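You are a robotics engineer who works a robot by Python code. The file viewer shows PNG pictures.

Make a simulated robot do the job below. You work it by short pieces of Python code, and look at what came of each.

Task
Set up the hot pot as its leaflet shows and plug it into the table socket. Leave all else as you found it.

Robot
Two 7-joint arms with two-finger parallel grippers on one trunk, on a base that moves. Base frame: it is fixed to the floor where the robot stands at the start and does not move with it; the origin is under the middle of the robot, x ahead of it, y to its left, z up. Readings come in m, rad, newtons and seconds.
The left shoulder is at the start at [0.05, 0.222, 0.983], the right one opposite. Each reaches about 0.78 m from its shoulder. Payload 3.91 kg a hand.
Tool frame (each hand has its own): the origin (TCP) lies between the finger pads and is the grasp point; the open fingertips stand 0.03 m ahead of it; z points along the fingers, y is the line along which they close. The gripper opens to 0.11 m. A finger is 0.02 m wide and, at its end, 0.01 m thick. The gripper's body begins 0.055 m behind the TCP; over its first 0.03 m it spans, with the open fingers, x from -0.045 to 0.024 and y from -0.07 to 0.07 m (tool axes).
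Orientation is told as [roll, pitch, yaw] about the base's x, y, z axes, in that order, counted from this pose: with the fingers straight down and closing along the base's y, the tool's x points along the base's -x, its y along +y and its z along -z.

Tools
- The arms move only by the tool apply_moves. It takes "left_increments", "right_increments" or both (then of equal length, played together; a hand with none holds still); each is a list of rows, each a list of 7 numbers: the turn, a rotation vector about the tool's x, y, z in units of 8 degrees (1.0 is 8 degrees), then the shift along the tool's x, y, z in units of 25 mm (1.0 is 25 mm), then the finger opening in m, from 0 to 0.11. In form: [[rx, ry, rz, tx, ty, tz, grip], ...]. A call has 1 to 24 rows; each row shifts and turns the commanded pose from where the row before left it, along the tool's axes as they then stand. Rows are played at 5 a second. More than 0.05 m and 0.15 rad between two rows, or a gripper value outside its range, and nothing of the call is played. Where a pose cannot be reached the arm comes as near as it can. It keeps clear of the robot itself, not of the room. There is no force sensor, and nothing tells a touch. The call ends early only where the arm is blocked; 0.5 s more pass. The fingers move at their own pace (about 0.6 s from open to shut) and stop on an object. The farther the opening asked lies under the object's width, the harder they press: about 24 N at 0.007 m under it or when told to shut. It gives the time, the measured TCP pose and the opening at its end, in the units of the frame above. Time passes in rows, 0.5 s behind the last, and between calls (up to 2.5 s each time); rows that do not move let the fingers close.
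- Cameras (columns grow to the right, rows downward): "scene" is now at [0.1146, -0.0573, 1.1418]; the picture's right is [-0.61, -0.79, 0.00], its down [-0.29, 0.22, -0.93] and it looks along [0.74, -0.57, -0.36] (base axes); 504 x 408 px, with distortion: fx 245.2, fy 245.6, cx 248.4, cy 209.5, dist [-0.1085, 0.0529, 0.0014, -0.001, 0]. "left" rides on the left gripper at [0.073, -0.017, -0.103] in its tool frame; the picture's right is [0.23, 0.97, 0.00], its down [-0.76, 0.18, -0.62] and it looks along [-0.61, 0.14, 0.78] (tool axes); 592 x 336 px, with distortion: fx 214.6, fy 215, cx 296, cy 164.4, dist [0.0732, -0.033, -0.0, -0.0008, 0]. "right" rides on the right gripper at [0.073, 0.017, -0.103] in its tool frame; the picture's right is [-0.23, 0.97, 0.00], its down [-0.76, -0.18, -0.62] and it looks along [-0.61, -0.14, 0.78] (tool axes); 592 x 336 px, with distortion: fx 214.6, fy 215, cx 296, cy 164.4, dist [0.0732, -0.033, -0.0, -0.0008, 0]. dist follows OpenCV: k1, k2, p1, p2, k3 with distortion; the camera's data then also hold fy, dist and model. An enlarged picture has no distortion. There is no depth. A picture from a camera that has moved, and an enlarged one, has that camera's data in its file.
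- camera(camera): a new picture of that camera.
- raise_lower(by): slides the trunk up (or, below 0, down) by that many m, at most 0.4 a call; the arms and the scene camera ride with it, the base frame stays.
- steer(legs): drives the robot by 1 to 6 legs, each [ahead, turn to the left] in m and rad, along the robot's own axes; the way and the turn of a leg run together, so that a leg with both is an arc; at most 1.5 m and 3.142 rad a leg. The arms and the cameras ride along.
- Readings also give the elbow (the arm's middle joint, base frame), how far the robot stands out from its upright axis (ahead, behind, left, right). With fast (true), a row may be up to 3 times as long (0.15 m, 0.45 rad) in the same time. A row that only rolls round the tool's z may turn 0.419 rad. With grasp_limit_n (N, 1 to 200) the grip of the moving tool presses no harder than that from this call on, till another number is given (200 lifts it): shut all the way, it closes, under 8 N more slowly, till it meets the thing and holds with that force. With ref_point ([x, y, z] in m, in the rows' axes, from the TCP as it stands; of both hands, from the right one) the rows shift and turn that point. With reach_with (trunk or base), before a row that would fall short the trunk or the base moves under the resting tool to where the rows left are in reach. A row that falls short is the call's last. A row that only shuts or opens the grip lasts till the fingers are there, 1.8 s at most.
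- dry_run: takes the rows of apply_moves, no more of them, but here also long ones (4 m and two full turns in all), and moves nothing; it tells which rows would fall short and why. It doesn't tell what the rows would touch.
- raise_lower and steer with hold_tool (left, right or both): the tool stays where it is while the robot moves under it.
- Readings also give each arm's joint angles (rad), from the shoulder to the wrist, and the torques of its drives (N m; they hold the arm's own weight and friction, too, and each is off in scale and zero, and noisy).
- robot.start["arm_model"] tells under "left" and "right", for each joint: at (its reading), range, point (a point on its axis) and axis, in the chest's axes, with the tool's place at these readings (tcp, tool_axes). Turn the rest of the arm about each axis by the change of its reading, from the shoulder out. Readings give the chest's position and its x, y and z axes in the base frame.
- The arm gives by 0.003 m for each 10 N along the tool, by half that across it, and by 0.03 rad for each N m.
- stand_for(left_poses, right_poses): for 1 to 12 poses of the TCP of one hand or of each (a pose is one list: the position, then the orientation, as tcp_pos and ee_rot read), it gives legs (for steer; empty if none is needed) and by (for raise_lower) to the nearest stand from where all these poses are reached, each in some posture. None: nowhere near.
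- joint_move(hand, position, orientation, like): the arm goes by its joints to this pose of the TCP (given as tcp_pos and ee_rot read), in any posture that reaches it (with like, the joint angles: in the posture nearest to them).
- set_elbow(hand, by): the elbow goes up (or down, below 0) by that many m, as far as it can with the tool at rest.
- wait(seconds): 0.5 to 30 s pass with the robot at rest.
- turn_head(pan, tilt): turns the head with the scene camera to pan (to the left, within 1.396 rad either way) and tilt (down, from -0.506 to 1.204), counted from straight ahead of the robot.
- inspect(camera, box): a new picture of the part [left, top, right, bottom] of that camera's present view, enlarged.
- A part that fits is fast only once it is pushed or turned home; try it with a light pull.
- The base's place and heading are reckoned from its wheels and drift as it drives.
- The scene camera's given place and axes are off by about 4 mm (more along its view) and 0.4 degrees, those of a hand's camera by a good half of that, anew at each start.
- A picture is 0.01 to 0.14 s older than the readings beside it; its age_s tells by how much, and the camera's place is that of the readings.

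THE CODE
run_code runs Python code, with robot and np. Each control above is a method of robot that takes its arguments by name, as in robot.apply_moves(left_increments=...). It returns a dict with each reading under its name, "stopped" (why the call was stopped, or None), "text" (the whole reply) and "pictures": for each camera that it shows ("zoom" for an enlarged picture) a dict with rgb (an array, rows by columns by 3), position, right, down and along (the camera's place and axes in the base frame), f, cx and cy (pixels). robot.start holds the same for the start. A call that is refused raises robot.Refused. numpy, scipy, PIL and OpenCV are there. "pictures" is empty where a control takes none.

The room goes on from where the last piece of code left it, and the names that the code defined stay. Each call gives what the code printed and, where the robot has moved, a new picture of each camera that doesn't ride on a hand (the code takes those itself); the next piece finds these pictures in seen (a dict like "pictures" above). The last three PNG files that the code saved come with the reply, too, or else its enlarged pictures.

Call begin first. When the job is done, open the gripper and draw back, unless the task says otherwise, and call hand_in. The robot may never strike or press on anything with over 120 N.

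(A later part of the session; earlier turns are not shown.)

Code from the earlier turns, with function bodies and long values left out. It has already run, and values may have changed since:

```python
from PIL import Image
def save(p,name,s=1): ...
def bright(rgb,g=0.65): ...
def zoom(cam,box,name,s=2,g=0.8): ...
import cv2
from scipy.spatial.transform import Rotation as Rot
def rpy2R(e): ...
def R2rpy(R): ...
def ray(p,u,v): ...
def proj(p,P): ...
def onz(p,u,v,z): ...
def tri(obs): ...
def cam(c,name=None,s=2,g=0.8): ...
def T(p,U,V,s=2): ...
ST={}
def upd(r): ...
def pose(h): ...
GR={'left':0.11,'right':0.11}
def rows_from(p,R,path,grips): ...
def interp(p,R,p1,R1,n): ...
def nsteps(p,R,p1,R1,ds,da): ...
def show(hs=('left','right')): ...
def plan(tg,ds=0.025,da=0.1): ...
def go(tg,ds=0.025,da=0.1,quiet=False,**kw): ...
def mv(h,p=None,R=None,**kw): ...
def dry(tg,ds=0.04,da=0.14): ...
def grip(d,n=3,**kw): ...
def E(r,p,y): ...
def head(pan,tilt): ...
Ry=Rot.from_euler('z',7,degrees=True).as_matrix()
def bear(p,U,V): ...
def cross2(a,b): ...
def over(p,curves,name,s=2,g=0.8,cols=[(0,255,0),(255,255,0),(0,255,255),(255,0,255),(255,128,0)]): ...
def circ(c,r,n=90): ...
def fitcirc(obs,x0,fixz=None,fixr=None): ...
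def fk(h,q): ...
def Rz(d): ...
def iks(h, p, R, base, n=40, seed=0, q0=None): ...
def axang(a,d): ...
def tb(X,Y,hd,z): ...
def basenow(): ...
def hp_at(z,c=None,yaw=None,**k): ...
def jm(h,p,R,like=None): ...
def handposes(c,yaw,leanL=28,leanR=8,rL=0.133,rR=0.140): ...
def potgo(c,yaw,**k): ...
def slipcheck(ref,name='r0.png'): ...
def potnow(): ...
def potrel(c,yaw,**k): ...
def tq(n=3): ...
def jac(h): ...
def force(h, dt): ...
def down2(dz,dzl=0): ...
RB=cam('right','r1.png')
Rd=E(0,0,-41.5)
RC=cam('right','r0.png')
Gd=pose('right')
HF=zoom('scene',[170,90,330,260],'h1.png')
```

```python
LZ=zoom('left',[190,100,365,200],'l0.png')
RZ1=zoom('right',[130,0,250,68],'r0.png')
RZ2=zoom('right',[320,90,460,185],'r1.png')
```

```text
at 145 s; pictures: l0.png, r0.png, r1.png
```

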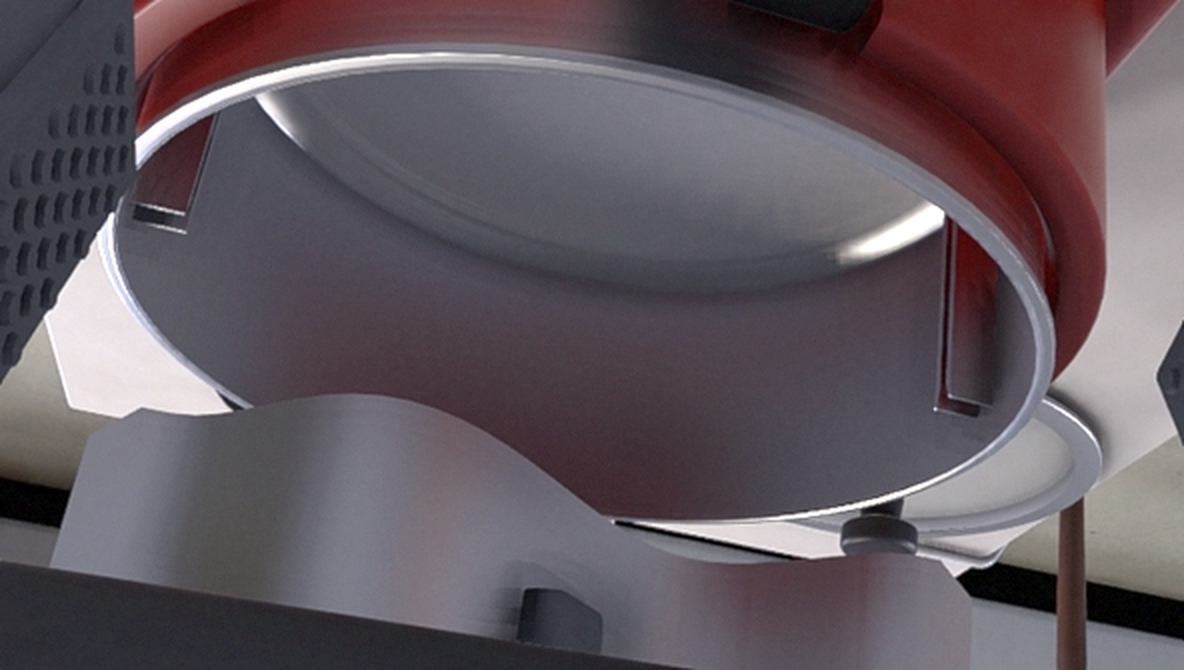

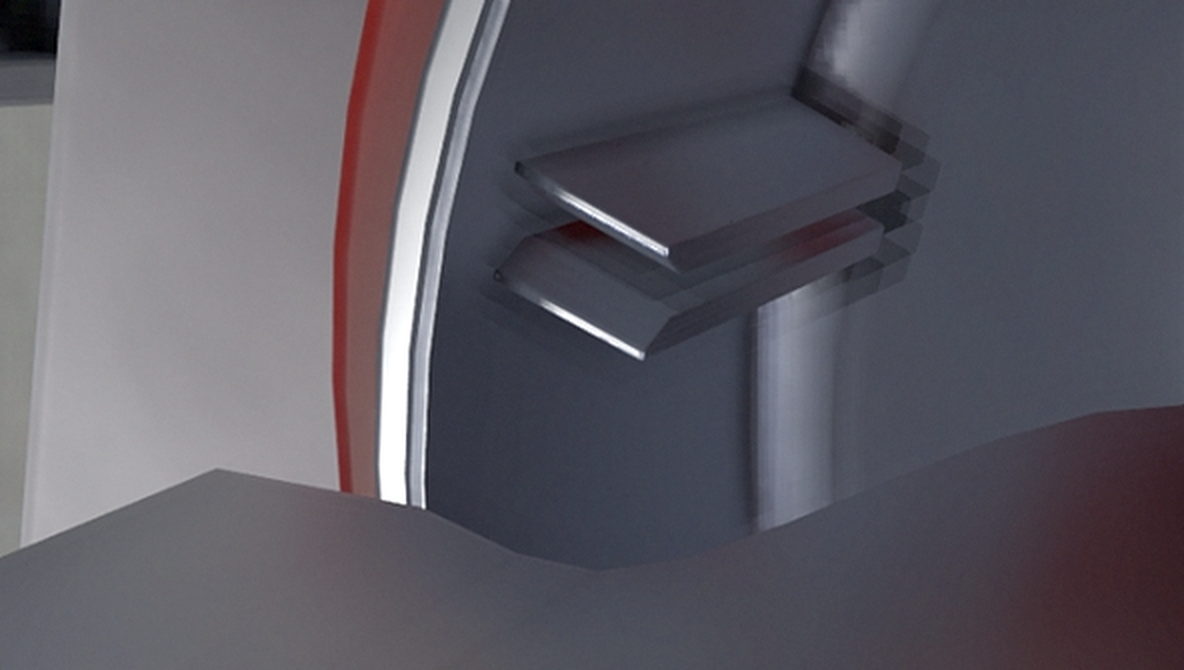

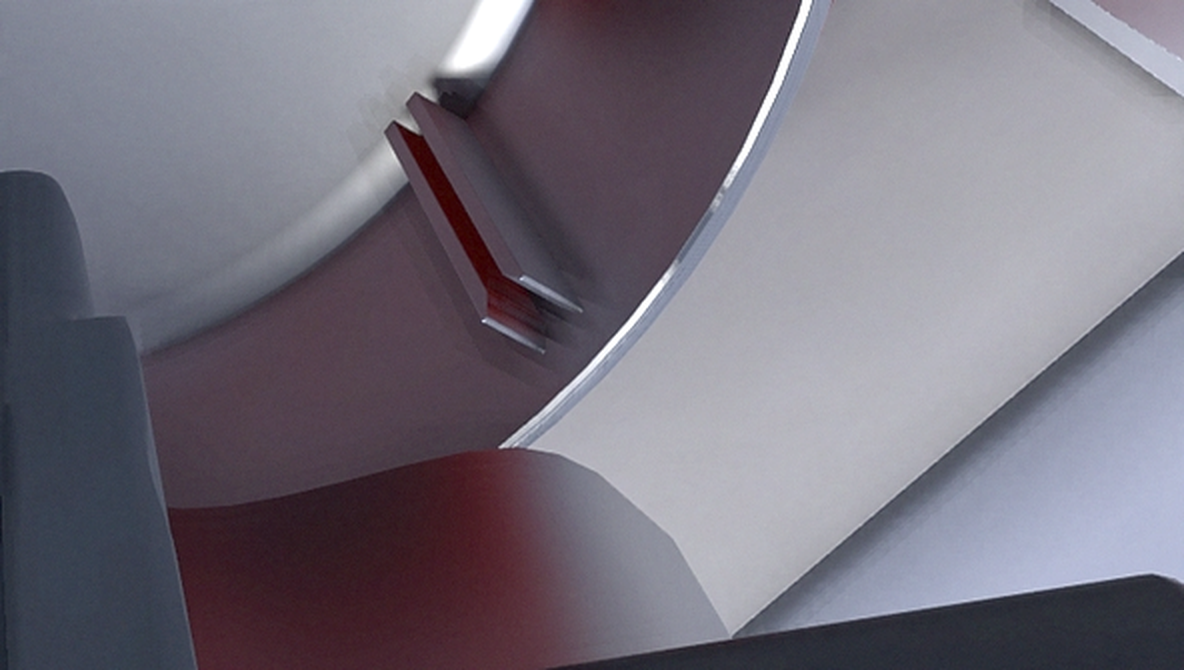

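```python
def TT(name,obs):
    X,e=tri(obs); print(name,X,e); return X
nL=TT('near rib L inner tip',[T(LZ,186,213),T(RZ1,668,254)])
nR=TT('near rib R inner tip',[T(LZ,186,233),T(RZ1,644,357)])
nLw=TT('near rib L wall',[T(LZ,136,202),T(RZ1,517,167)])
nRw=TT('near rib R wall',[T(LZ,132,220),T(RZ1,496,275)])
fL=TT('far rib L inner',[T(LZ,947,398),T(RZ2,520,277)])
fR=TT('far rib R inner',[T(LZ,935,409),T(RZ2,482,319)])
fLw=TT('far rib L wall',[T(LZ,993,405),T(RZ2,581,311)])
fRw=TT('far rib R wall',[T(LZ,979,416),T(RZ2,544,352)])
dn=TT('div near corner',[T(LZ,90,434),T(RZ1,217,469)])
dn2=TT('div near corner2',[T(LZ,140,408),T(RZ1,425,511)])
df=TT('div far corner',[T(LZ,971,598),T(RZ2,673,540)])
df2=TT('div far corner2',[T(LZ,941,562),T(RZ2,600,474)])
TT('near corner w scene',[T(LZ,90,434),T(RZ1,217,469),T(HF,522,800)])
sn=(nLw+nRw)/2; sf=(fLw+fRw)/2
def ax(a,b): d=b-a; return (a+b)/2,np.linalg.norm(d[:2]),np.degrees(np.arctan2(d[1],d[0])),d[2]
print('slots',ax(sn,sf),ax((nL+nR)/2,(fL+fR)/2)); print('div',ax(dn,df),ax(dn2,df2))
```

```text
near rib L inner tip [ 0.5282 -0.0298  0.9111] [0.0002, 0.0002]
near rib R inner tip [ 0.5292 -0.0378  0.9118] [0.0003, 0.0003]
near rib L wall [ 0.5171 -0.0307  0.9117] [0.0004, 0.0004]
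near rib R wall [ 0.5174 -0.0391  0.9118] [0.0003, 0.0003]
far rib L inner [ 0.7134 -0.0085  0.9122] [0.0001, 0.0001]
far rib R inner [ 0.7149 -0.017   0.9115] [0.0, 0.0]
far rib L wall [ 0.7264 -0.0074  0.9109] [0.0001, 0.0001]
far rib R wall [ 0.7277 -0.0157  0.9105] [0.0002, 0.0002]
div near corner [ 0.5219 -0.0413  0.9631] [0.0001, 0.0001]
div near corner2 [ 0.5305 -0.04    0.9549] [0.0006, 0.0006]
div far corner [ 0.7254 -0.0127  0.9617] [0.0004, 0.0004]
div far corner2 [ 0.7166 -0.0134  0.9539] [0.0, 0.0]
near corner w scene [ 0.5207 -0.0418  0.9614] [0.0018, 0.0008, 0.0024]
slots (array([ 0.6221, -0.0232,  0.9112]), np.float64(0.21107168284537642), np.float64(6.341602744006907), np.float64(-0.000998053386635056)) (array([ 0.6214, -0.0233,  0.9117]), np.float64(0.18671210132776345), np.float64(6.461601376304606), np.float64(0.000375593468490365))
div (array([ 0.6237, -0.027 ,  0.9624]), np.float64(0.2054829334727882), np.float64(8.014589138997366), np.float64(-0.001383203820274126)) (array([ 0.6236, -0.0267,  0.9544]), np.float64(0.1880119415299528), np.float64(8.1270984285792), np.float64(-0.0009756083821392814))
at 145 s; pictures: none, as the robot has not moved
```

```python
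pT,RT=pose('right')
dc=np.array([0.6237,-0.0269,0.9544]); sc=np.array([0.6218,-0.0232,0.9544])
Rc=Rz(-1.67); pIn=sc+Rc@(pT-dc); RIn=Rc@RT; print(pIn,np.degrees(R2rpy(RIn)))
def settle(h,p,R,tol=0.0008,n=3,**k):
    for i in range(n):
        go({h:(p,R)},quiet=True,**k)
        e=pose(h)[0]-p; a=np.degrees(Rot.from_matrix(pose(h)[1]@R.T).as_rotvec())
        if np.linalg.norm(e)<tol and np.linalg.norm(a)<0.4: break
    print('err',e*1000,a.round(2),i)
settle('right',pIn+[0,0,-0.034],RIn,ds=0.006)
LZ=zoom('left',[190,100,365,200],'l0.png')
RZ1=zoom('right',[100,10,220,78],'r0.png')
RZ2=zoom('right',[340,115,440,175],'r1.png')
```

```text
[ 0.6208 -0.0254  1.0112] [ -0.3438   0.2865 -43.324 ]
err [-0.4363  1.8728  1.5   ] [ 0.01 -0.24  0.01] 2
at 148 s; pictures: scene, l0.png, r0.png, r1.png
```

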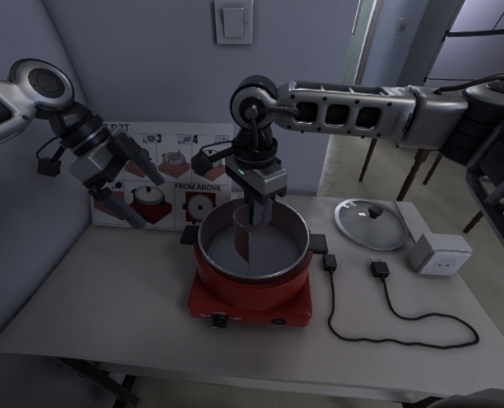

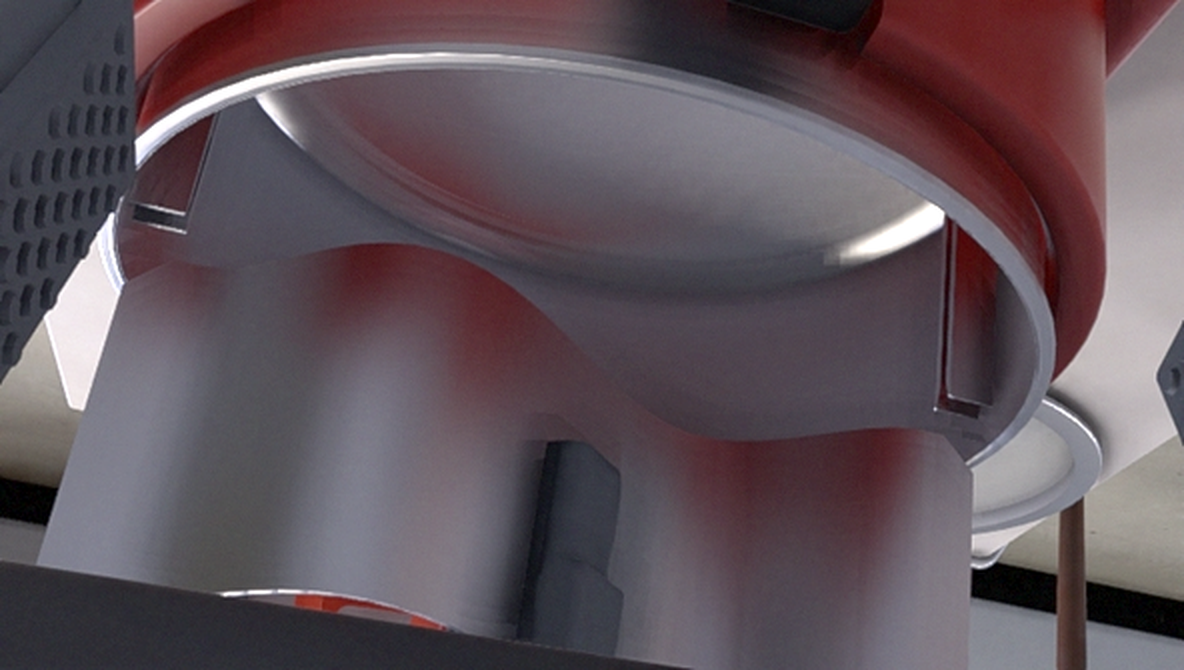

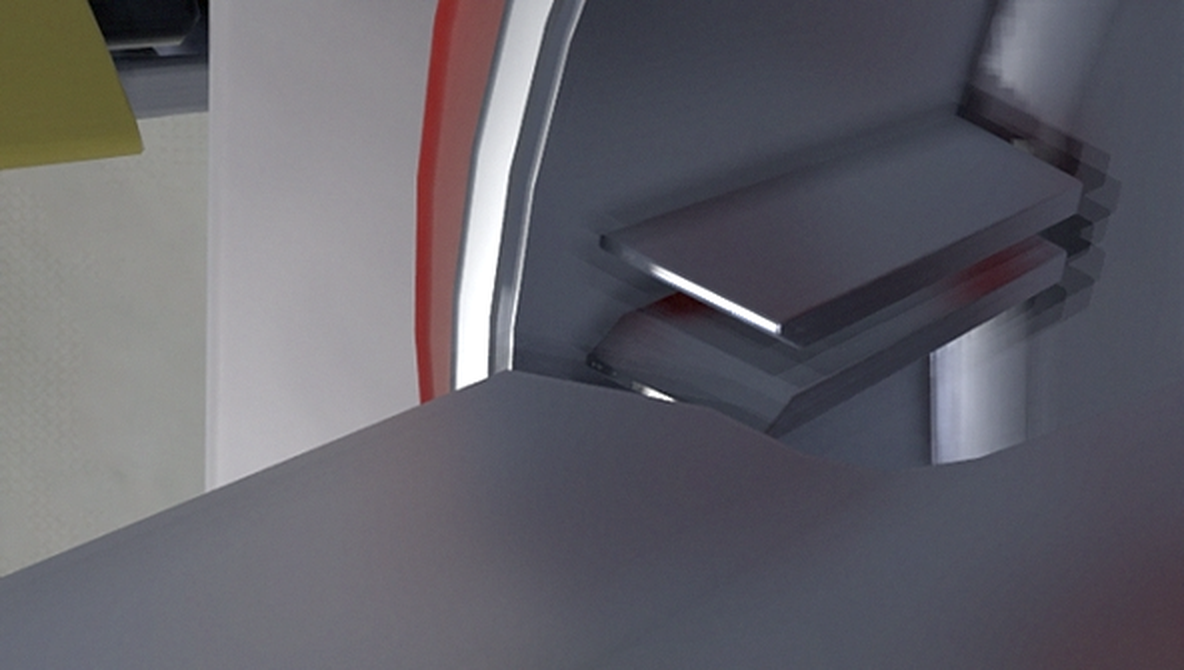

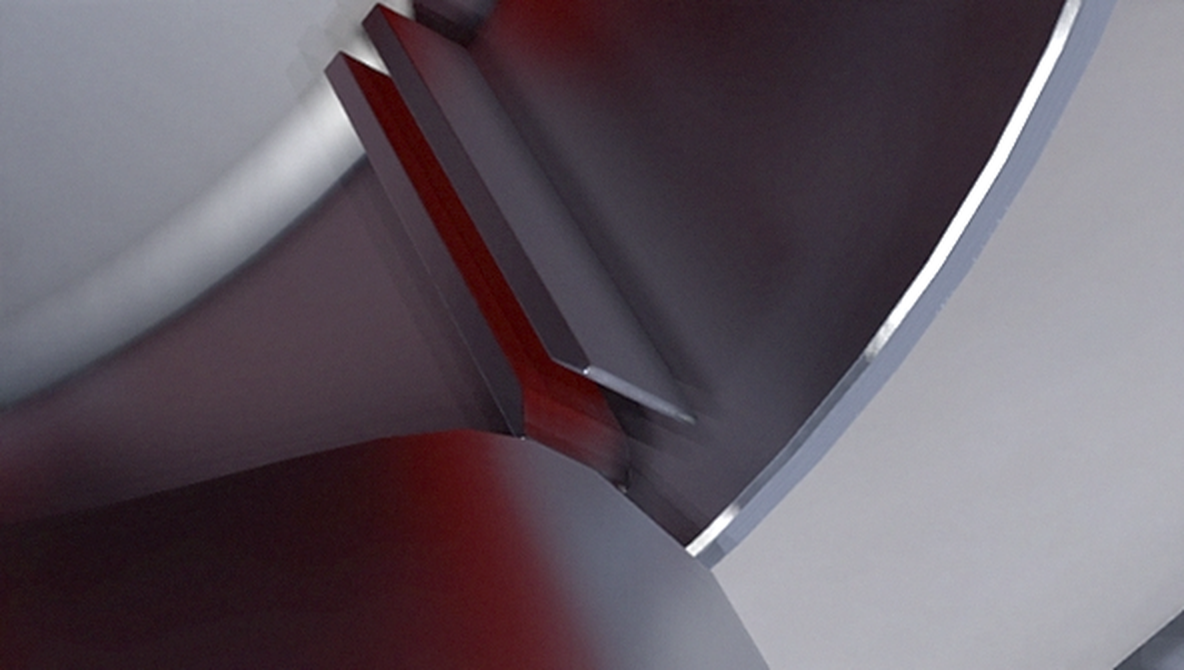

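```python
nL=TT('near rib L inner tip',[T(LZ,186,213),T(RZ1,780,330)])
nR=TT('near rib R inner tip',[T(LZ,186,233),T(RZ1,763,438)])
nLw=TT('near rib L wall',[T(LZ,136,202),T(RZ1,602,238)])
nRw=TT('near rib R wall',[T(LZ,132,220),T(RZ1,587,357)])
fL=TT('far rib L inner',[T(LZ,947,398),T(RZ2,586,370)])
fR=TT('far rib R inner',[T(LZ,935,409),T(RZ2,520,437)])
fLw=TT('far rib L wall',[T(LZ,993,405),T(RZ2,696,422)])
fRw=TT('far rib R wall',[T(LZ,979,416),T(RZ2,626,490)])
dn=TT('div near corner',[T(LZ,123,284),T(RZ1,507,369)])
dn2=TT('div near corner2',[T(LZ,170,262),T(RZ1,707,405)])
df=TT('div far corner',[T(LZ,972,471),T(RZ2,712,570)])
df2=TT('div far corner2',[T(LZ,941,433),T(RZ2,605,476)])
sn=(nLw+nRw)/2; sf=(fLw+fRw)/2
print('slots',ax(sn,sf),ax((nL+nR)/2,(fL+fR)/2)); print('div',ax(dn,df),ax(dn2,df2))
```

```text
near rib L inner tip [ 0.5287 -0.0305  0.9105] [0.0007, 0.0007]
near rib R inner tip [ 0.5297 -0.0378  0.9115] [0.0009, 0.0009]
near rib L wall [ 0.5176 -0.0311  0.9113] [0.0002, 0.0002]
near rib R wall [ 0.5178 -0.0395  0.9113] [0.0008, 0.0008]
far rib L inner [ 0.714  -0.0091  0.9121] [0.0004, 0.0004]
far rib R inner [ 0.7153 -0.0171  0.9116] [0.0003, 0.0003]
far rib L wall [ 0.727  -0.0079  0.9109] [0.0005, 0.0005]
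far rib R wall [ 0.7282 -0.0164  0.9103] [0.0004, 0.0004]
div near corner [ 0.5204 -0.0346  0.9296] [0.0008, 0.0008]
div near corner2 [ 0.5287 -0.0333  0.9218] [0.0012, 0.0012]
div far corner [ 0.7241 -0.0121  0.9286] [0.0006, 0.0006]
div far corner2 [ 0.7157 -0.013   0.9206] [0.0012, 0.0012]
slots (array([ 0.6227, -0.0237,  0.9109]), np.float64(0.21116521015732684), np.float64(6.298596056104571), np.float64(-0.0006733371655543996)) (array([ 0.6219, -0.0236,  0.9114]), np.float64(0.18666959515211817), np.float64(6.478568868269642), np.float64(0.00079509568396674))
div (array([ 0.6222, -0.0233,  0.9291]), np.float64(0.20499393477191927), np.float64(6.290028440542748), np.float64(-0.0009651049139081103)) (array([ 0.6222, -0.0231,  0.9212]), np.float64(0.18811250667444449), np.float64(6.19599305115443), np.float64(-0.0012879219147206022))
at 148 s; pictures: none, as the robot has not moved
```

```python
def rel(h,dp,ds=0.003,drot=None,**kw):
    p,R=pose(h); go({h:(p+np.array(dp),None if drot is None else drot@R)},ds=ds,quiet=True,**kw)
def tqh(h,n=2): t=tq(n); return t[:7] if h=='left' else t[7:]
rel('right',[0,0,-0.004]); tb0=tqh('right',3)
for dz in (0.008,0.008,0.01):
    rel('right',[0,0,-dz]); f=force('right',tqh('right')-tb0); print(ST['right_tcp_pos'],f)
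    if f[2]<-4: break
LZ=zoom('left',[190,100,365,200],'l0.png')
RZ1=zoom('right',[60,10,220,100],'r0.png')
RZ2=zoom('right',[340,115,440,175],'r1.png')
```

```text
[0.619, -0.0229, 0.9662] [-0.1106  0.0942 -0.0239]
[0.6213, -0.0235, 0.9572] [ 0.1227  0.3533 -0.012 ]
[0.6208, -0.0238, 0.9485] [-0.0231 -0.8975 -0.3046]
at 156 s; pictures: scene, l0.png, r0.png, r1.png
```

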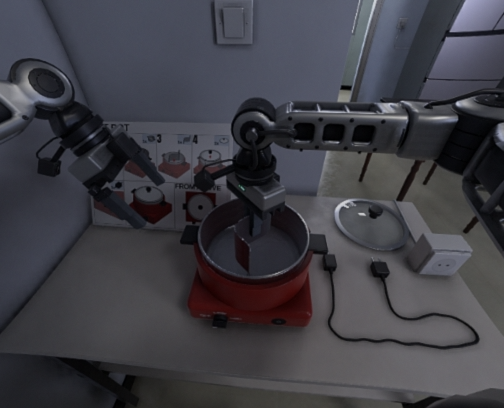

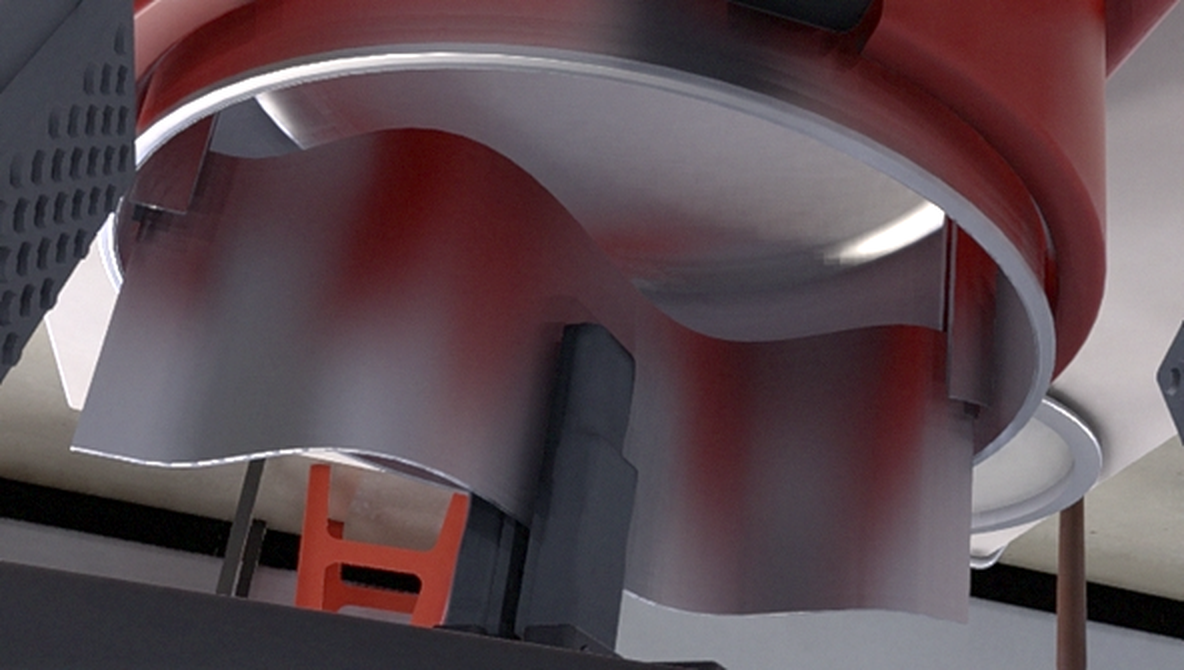

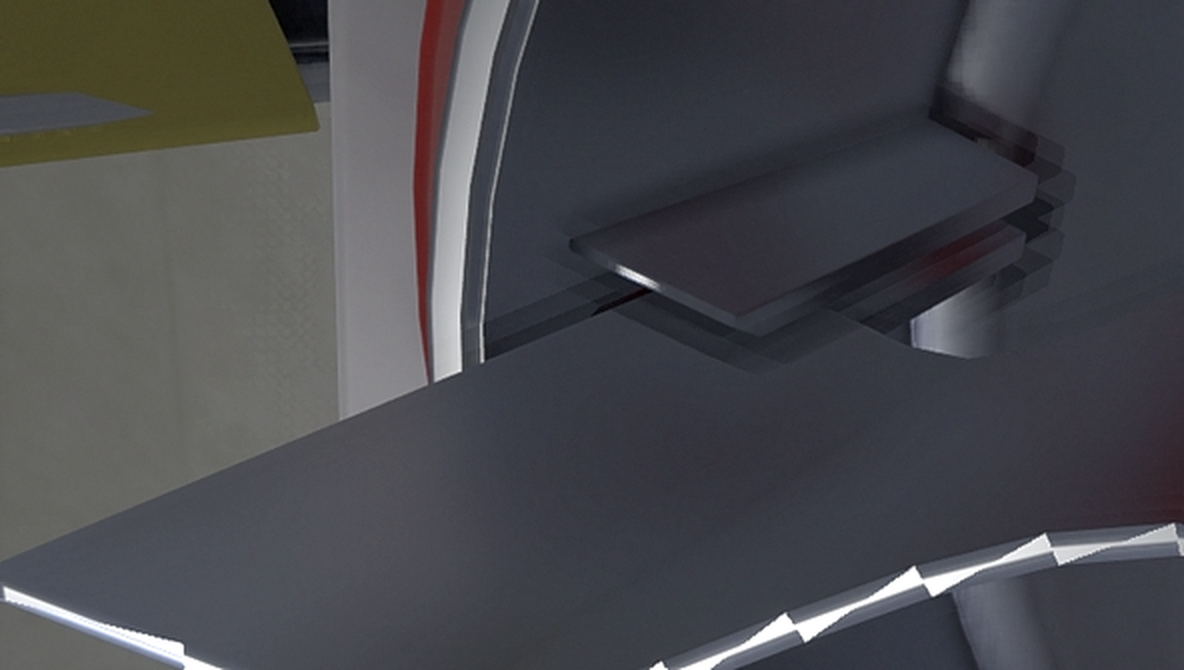

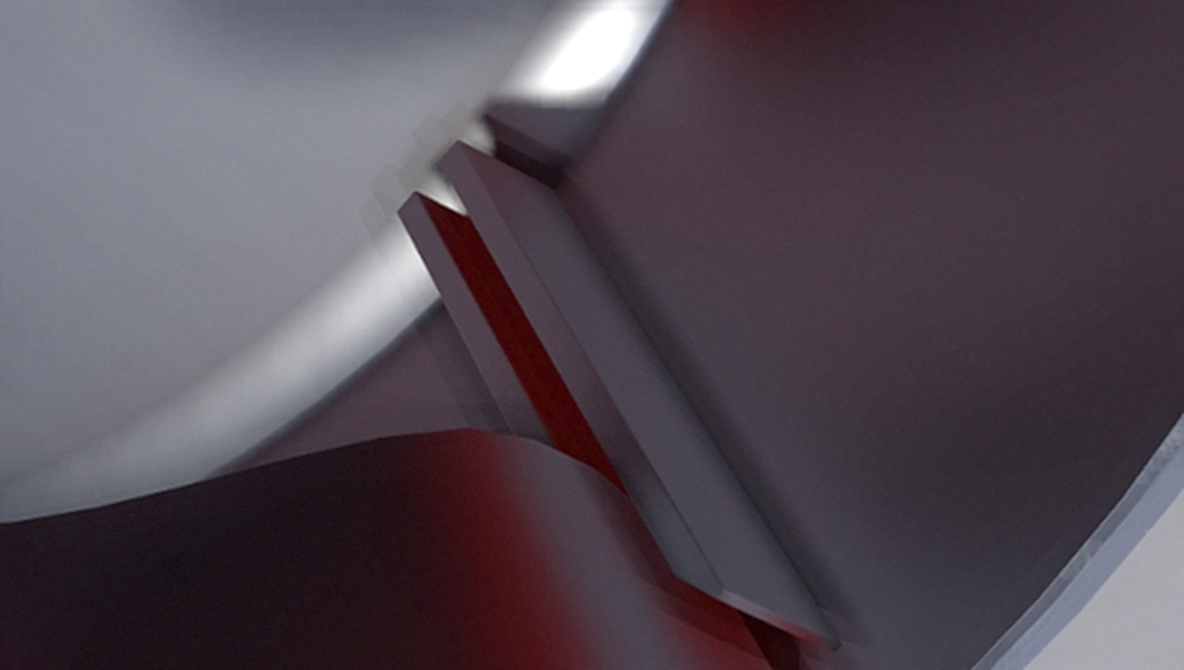

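```python
for dz in (0.02,0.02,0.012,0.004,0.003,0.003,0.003,0.002,0.002):
    rel('right',[0,0,-dz],ds=0.004); f=force('right',tqh('right')-tb0); print(ST['right_tcp_pos'],f)
    if f[2]<-3: break
LZ=zoom('left',[190,100,365,200],'l0.png')
RG=cam('right','r0.png')
```

```text
[0.62, -0.0243, 0.9275] [ 0.1347  0.2619 -0.849 ]
[0.6195, -0.0235, 0.9072] [-0.0802  0.0144  0.6026]
[0.6206, -0.0242, 0.8969] [-0.2326  0.1589  0.4585]
[0.6195, -0.0225, 0.893] [-0.3642 -0.0369  0.1426]
[0.6201, -0.0218, 0.8929] [-0.1568 -0.9381 -6.2291]
at 166 s; pictures: scene, l0.png, r0.png
```

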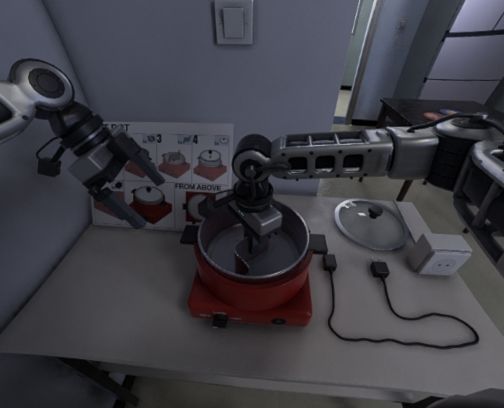

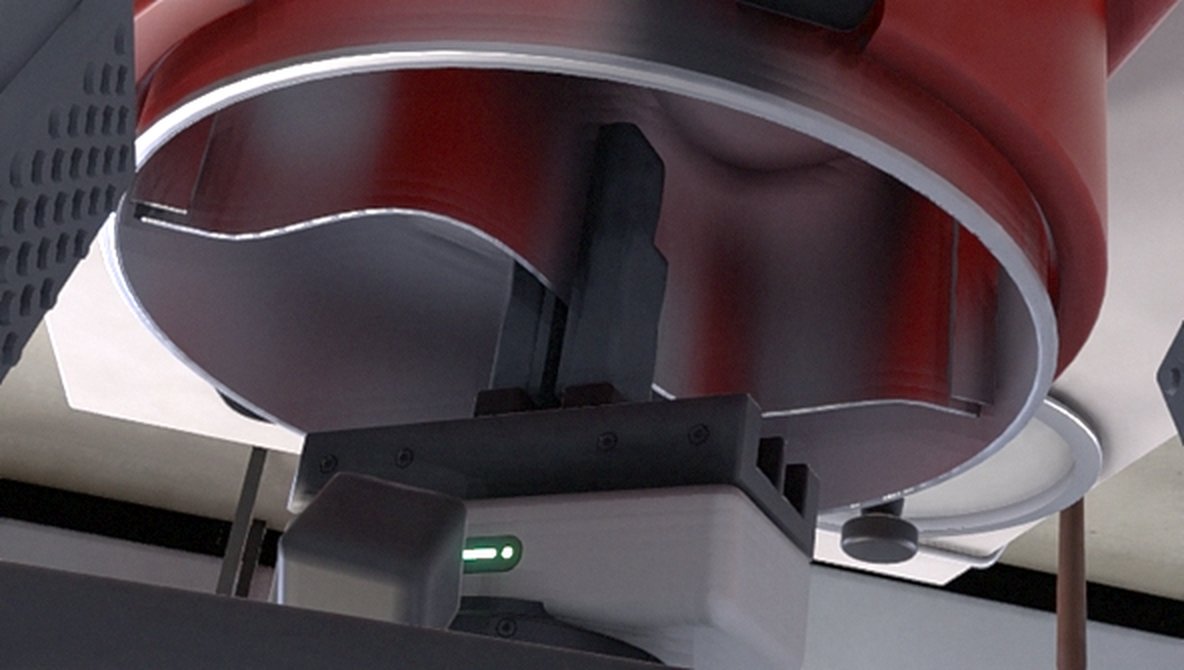

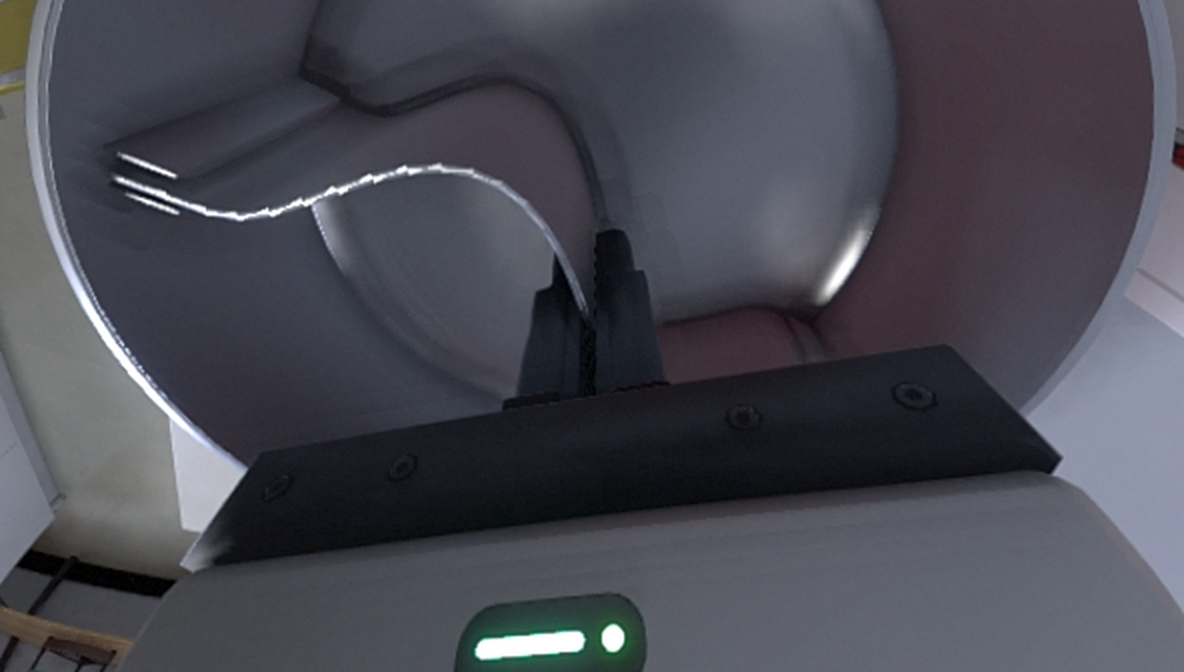

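```python
grip({'right':0.025},n=3)
rel('right',[0,0,0.11],ds=0.012)
RH=cam('right')
GR['right']=0.08
dry({'right':([0.876,-0.341,0.815],E(0,0,-5))})
mv('right',[0.78,-0.30,1.0],E(0,0,-20),quiet=True)
HI=zoom('scene',[190,180,330,300],'h1.png')
RI=cam('right')
mv('right',[0.872,-0.341,0.885],E(0,0,-5),ds=0.015)
RJ=cam('right','r0.png')
HJ=zoom('scene',[325,170,425,260],'h2.png')
```

```text
{'right': 0.0252} None
every row is in reach
right pos [0.8707, -0.3439, 0.886] rot [ 0.2 -0.2 -5.3] w 0.0798 elb [0.5928, -0.4096, 1.1136] 
   q [1.374, 1.1, -1.506, 0.819, -1.559, 1.426, -2.747] tq [11.51, 2.52, 4.33, 0.0, -0.07, -0.12, 0.02]
base [0.1614, -0.1193, 0.591] chest [0.1605, -0.1221, 1.1446] out [0.595, 0.293, 0.363, 0.636] t 174.7
at 175 s; pictures: scene, h1.png, r0.png, h2.png
```

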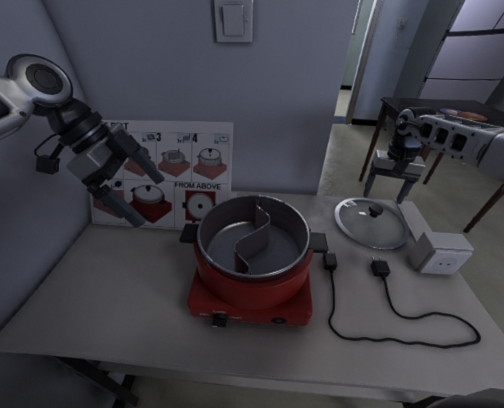

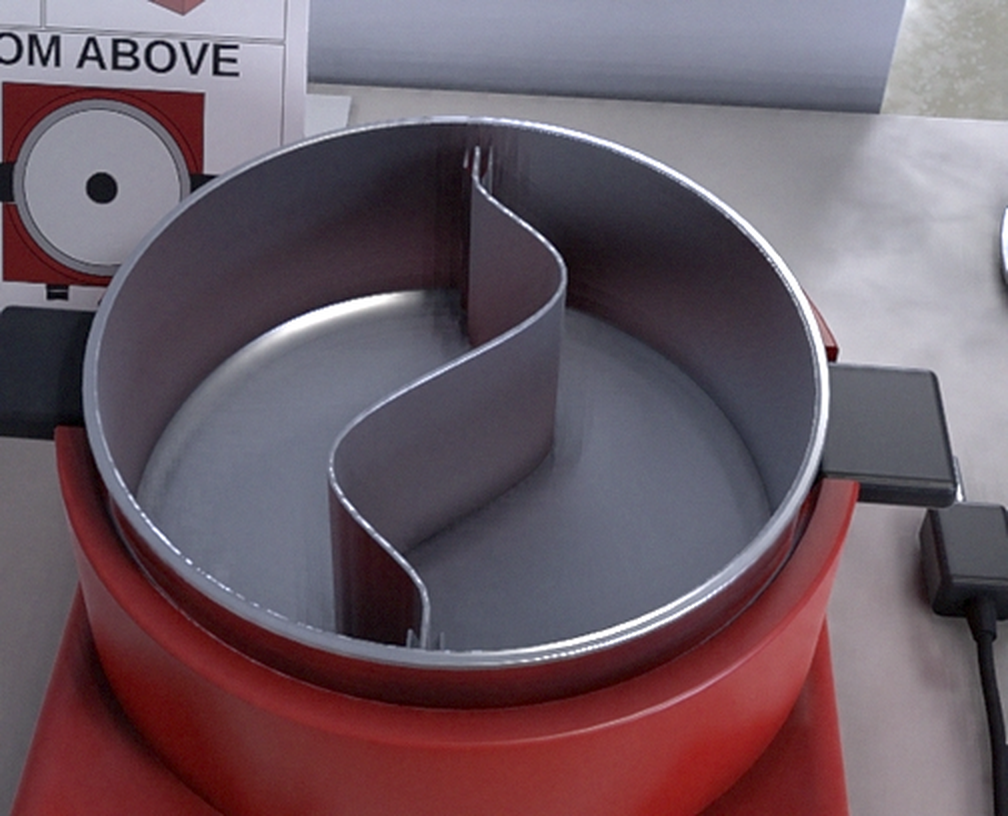

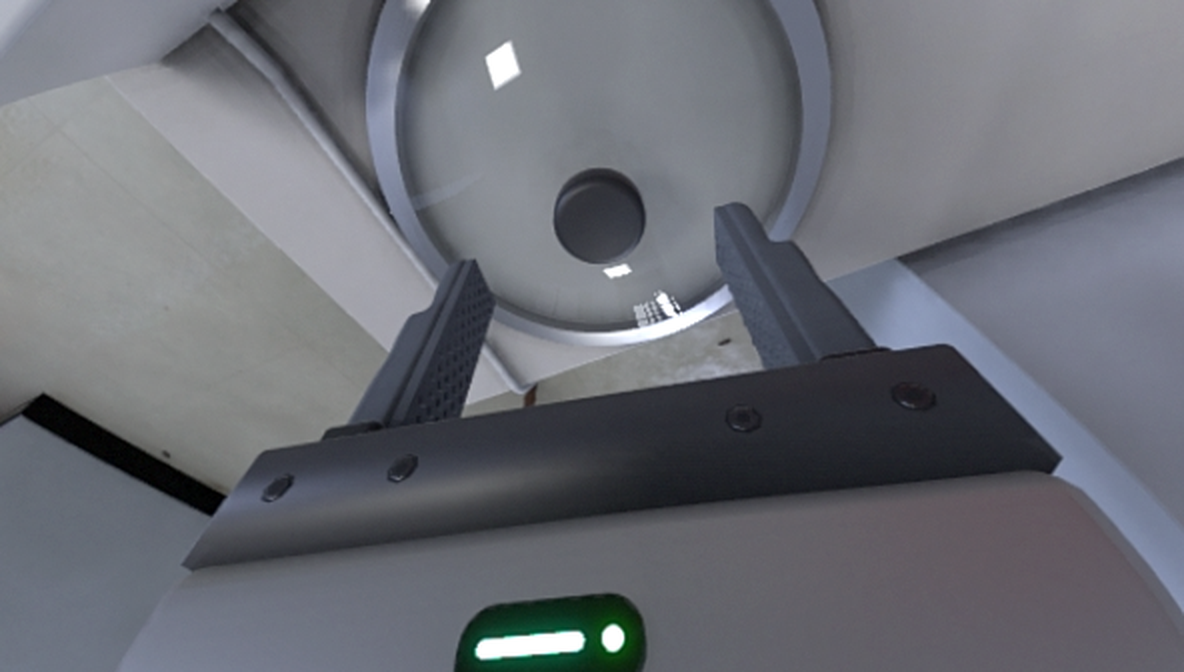

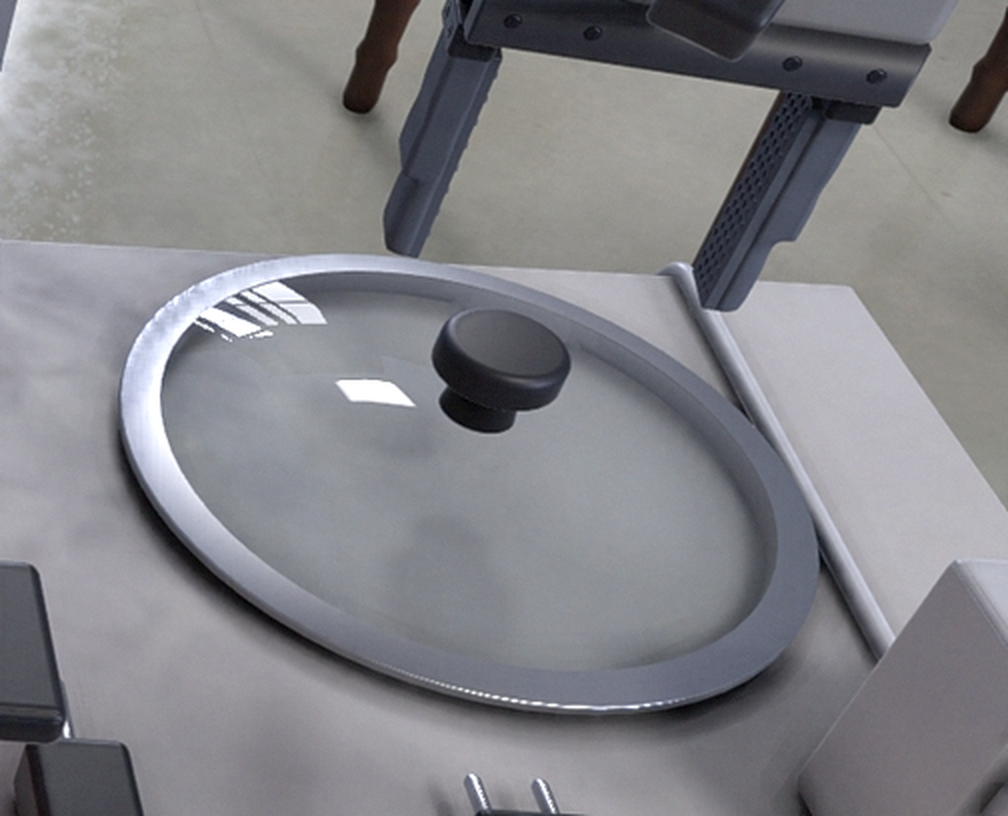

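```python
K=TT('knob top',[T(RJ,599,220),T(HJ,506,342)])
def zat(p,U,V,xy):
    o,d=ray(*T(p,U,V)); t=np.dot(np.array(xy[:2])-o[:2],d[:2])/np.dot(d[:2],d[:2]); return o+t*d
print('stem base',zat(HJ,478,412,K))
print('knob diam',np.linalg.norm(onz(*T(RJ,554,216),K[2]-0.003)-onz(*T(RJ,646,216),K[2]-0.003)))
ob=[T(RJ,*q) for q in [(384,2),(366,100),(385,205),(440,280),(520,331),(600,347),(690,325),(790,240),(830,110),(815,5)]]+[T(HJ,*q) for q in [(120,400),(160,310),(340,253),(600,315),(750,420),(819,560),(770,665),(590,712),(400,675),(200,555)]]
print(fitcirc(ob,[0.87,-0.34,0.765,0.11]))
```

```text
knob top [ 0.8751 -0.3418  0.8135] [0.0014, 0.0014]
stem base [ 0.874  -0.3443  0.7826]
knob diam 0.040145014841048335
(array([ 0.8772, -0.3427,  0.7604,  0.1141]), np.float64(0.003881557271586053))
at 175 s; pictures: none, as the robot has not moved
```

```python
Rl=E(0,0,-30); GR['right']=0.065
mv('right',[0.876,-0.342,0.86],Rl,ds=0.01,quiet=True)
mv('right',[0.876,-0.342,0.8165],Rl,ds=0.006)
tl0=tqh('right',2)
RK=cam('right')
grip({'right':0.045},n=2); grip({'right':0.0},n=6)
Gl=pose('right'); RL0=cam('right')
rel('right',[0,0,0.015],ds=0.003)
print(force('right',tqh('right',3)-tl0),ST['right_gripper_width'])
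RL1=cam('right')
Image.fromarray(bright(np.vstack([RK['rgb'][60:230,180:420],RL0['rgb'][60:230,180:420],RL1['rgb'][60:230,180:420]]),0.7)).resize((600,1275),Image.LANCZOS).save('r0.png')
HJ=zoom('scene',[325,170,425,260],'h2.png')
```

```text
right pos [0.8767, -0.3403, 0.8177] rot [  0.   -0.2 -29.7] w 0.065 elb [0.6016, -0.3794, 1.0879] 
   q [1.23, 0.976, -1.492, 0.614, -1.513, 1.297, -2.412] tq [10.66, 3.96, 3.34, 0.37, 0.13, -0.06, 0.01]
base [0.1614, -0.1193, 0.591] chest [0.1605, -0.122, 1.1446] out [0.595, 0.293, 0.363, 0.626] t 177.9
{'right': 0.045} None
{'right': 0.0391} None
[ 0.9449 -0.4782  4.9649] 0.0391
at 184 s; pictures: scene, r0.png, h2.png
```

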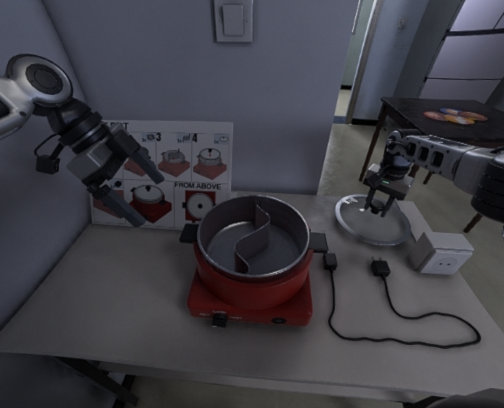

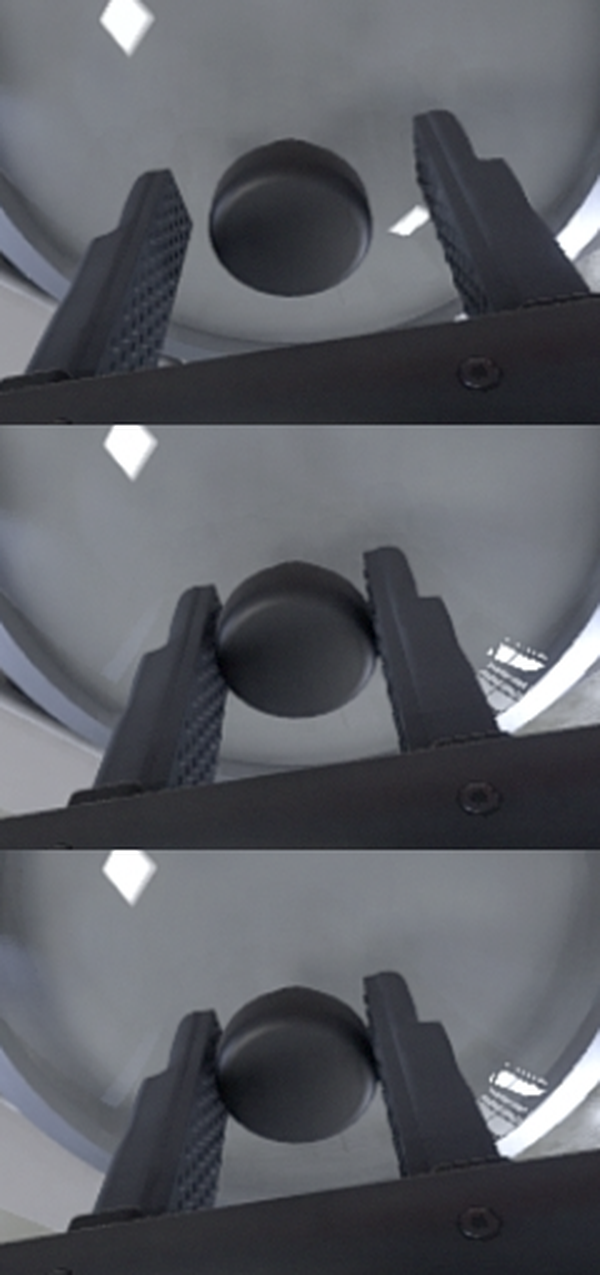

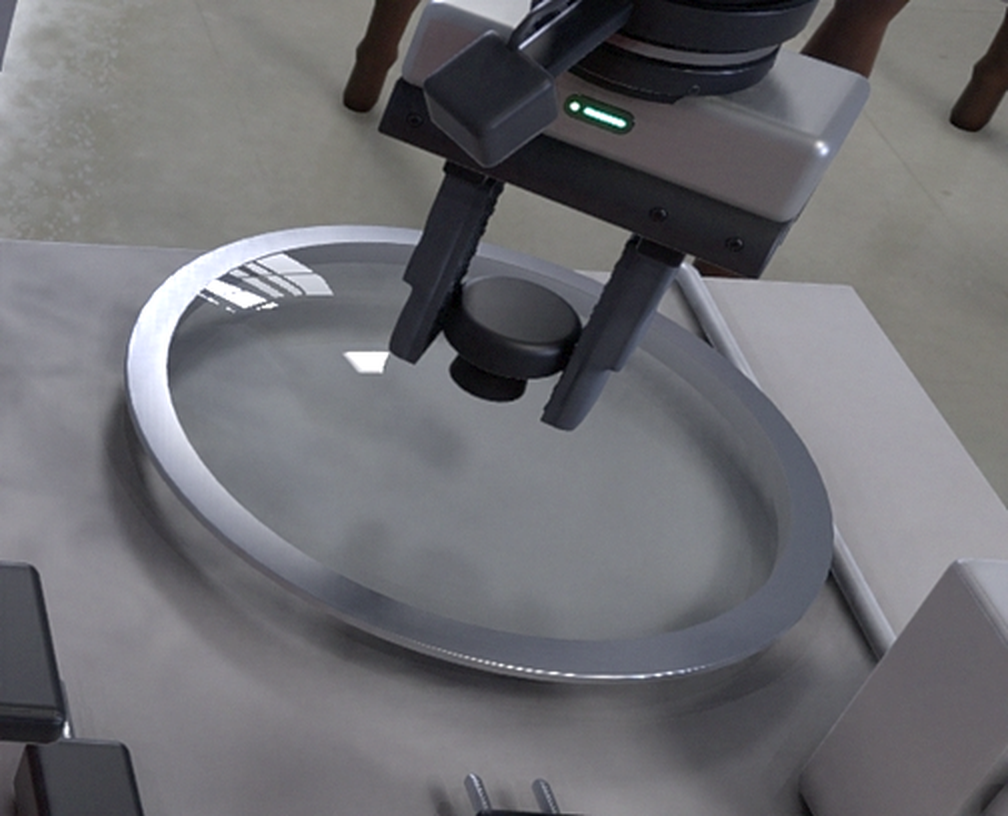

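```python
upd(robot.wait(seconds=1.5)); 
def slip2(ref):
    p=cam('right'); f=lambda x: cv2.cvtColor(x['rgb'][105:185,260:340],cv2.COLOR_RGB2GRAY).astype(np.float32)
    print('shift',np.round(cv2.phaseCorrelate(f(ref),f(p))[0],2),ST['right_gripper_width']); return p
slip2(RL1)
mv('right',[0.87,-0.34,1.015],Rl,ds=0.012,quiet=True); slip2(RL1)
mv('right',[0.622,-0.0235,1.012],Rl,ds=0.014,quiet=True); slip2(RL1)
rel('right',[0,0,-0.018],ds=0.005); show(('right',))
LZ=zoom('left',[190,95,375,200],'l0.png')
RM=cam('right','r0.png')
HM=zoom('scene',[185,170,330,295],'h1.png')
```

```text
shift [-0.02 -0.01] 0.0391
shift [ 0.09 -0.11] 0.0391
shift [ 0.1  -0.03] 0.0391
right pos [0.6243, -0.0227, 0.9925] rot [  0.   -0.2 -29.8] w 0.0391 elb [0.6215, -0.3103, 1.1541] 
   q [1.585, 0.761, -1.475, 1.812, -1.541, 1.672, -0.981] tq [13.43, 0.24, 7.15, 0.06, -0.05, -0.1, 0.04]
base [0.1614, -0.1193, 0.591] chest [0.1617, -0.1211, 1.1475] out [0.596, 0.293, 0.363, 0.476] t 197.1
at 197 s; pictures: scene, l0.png, r0.png, h1.png
```

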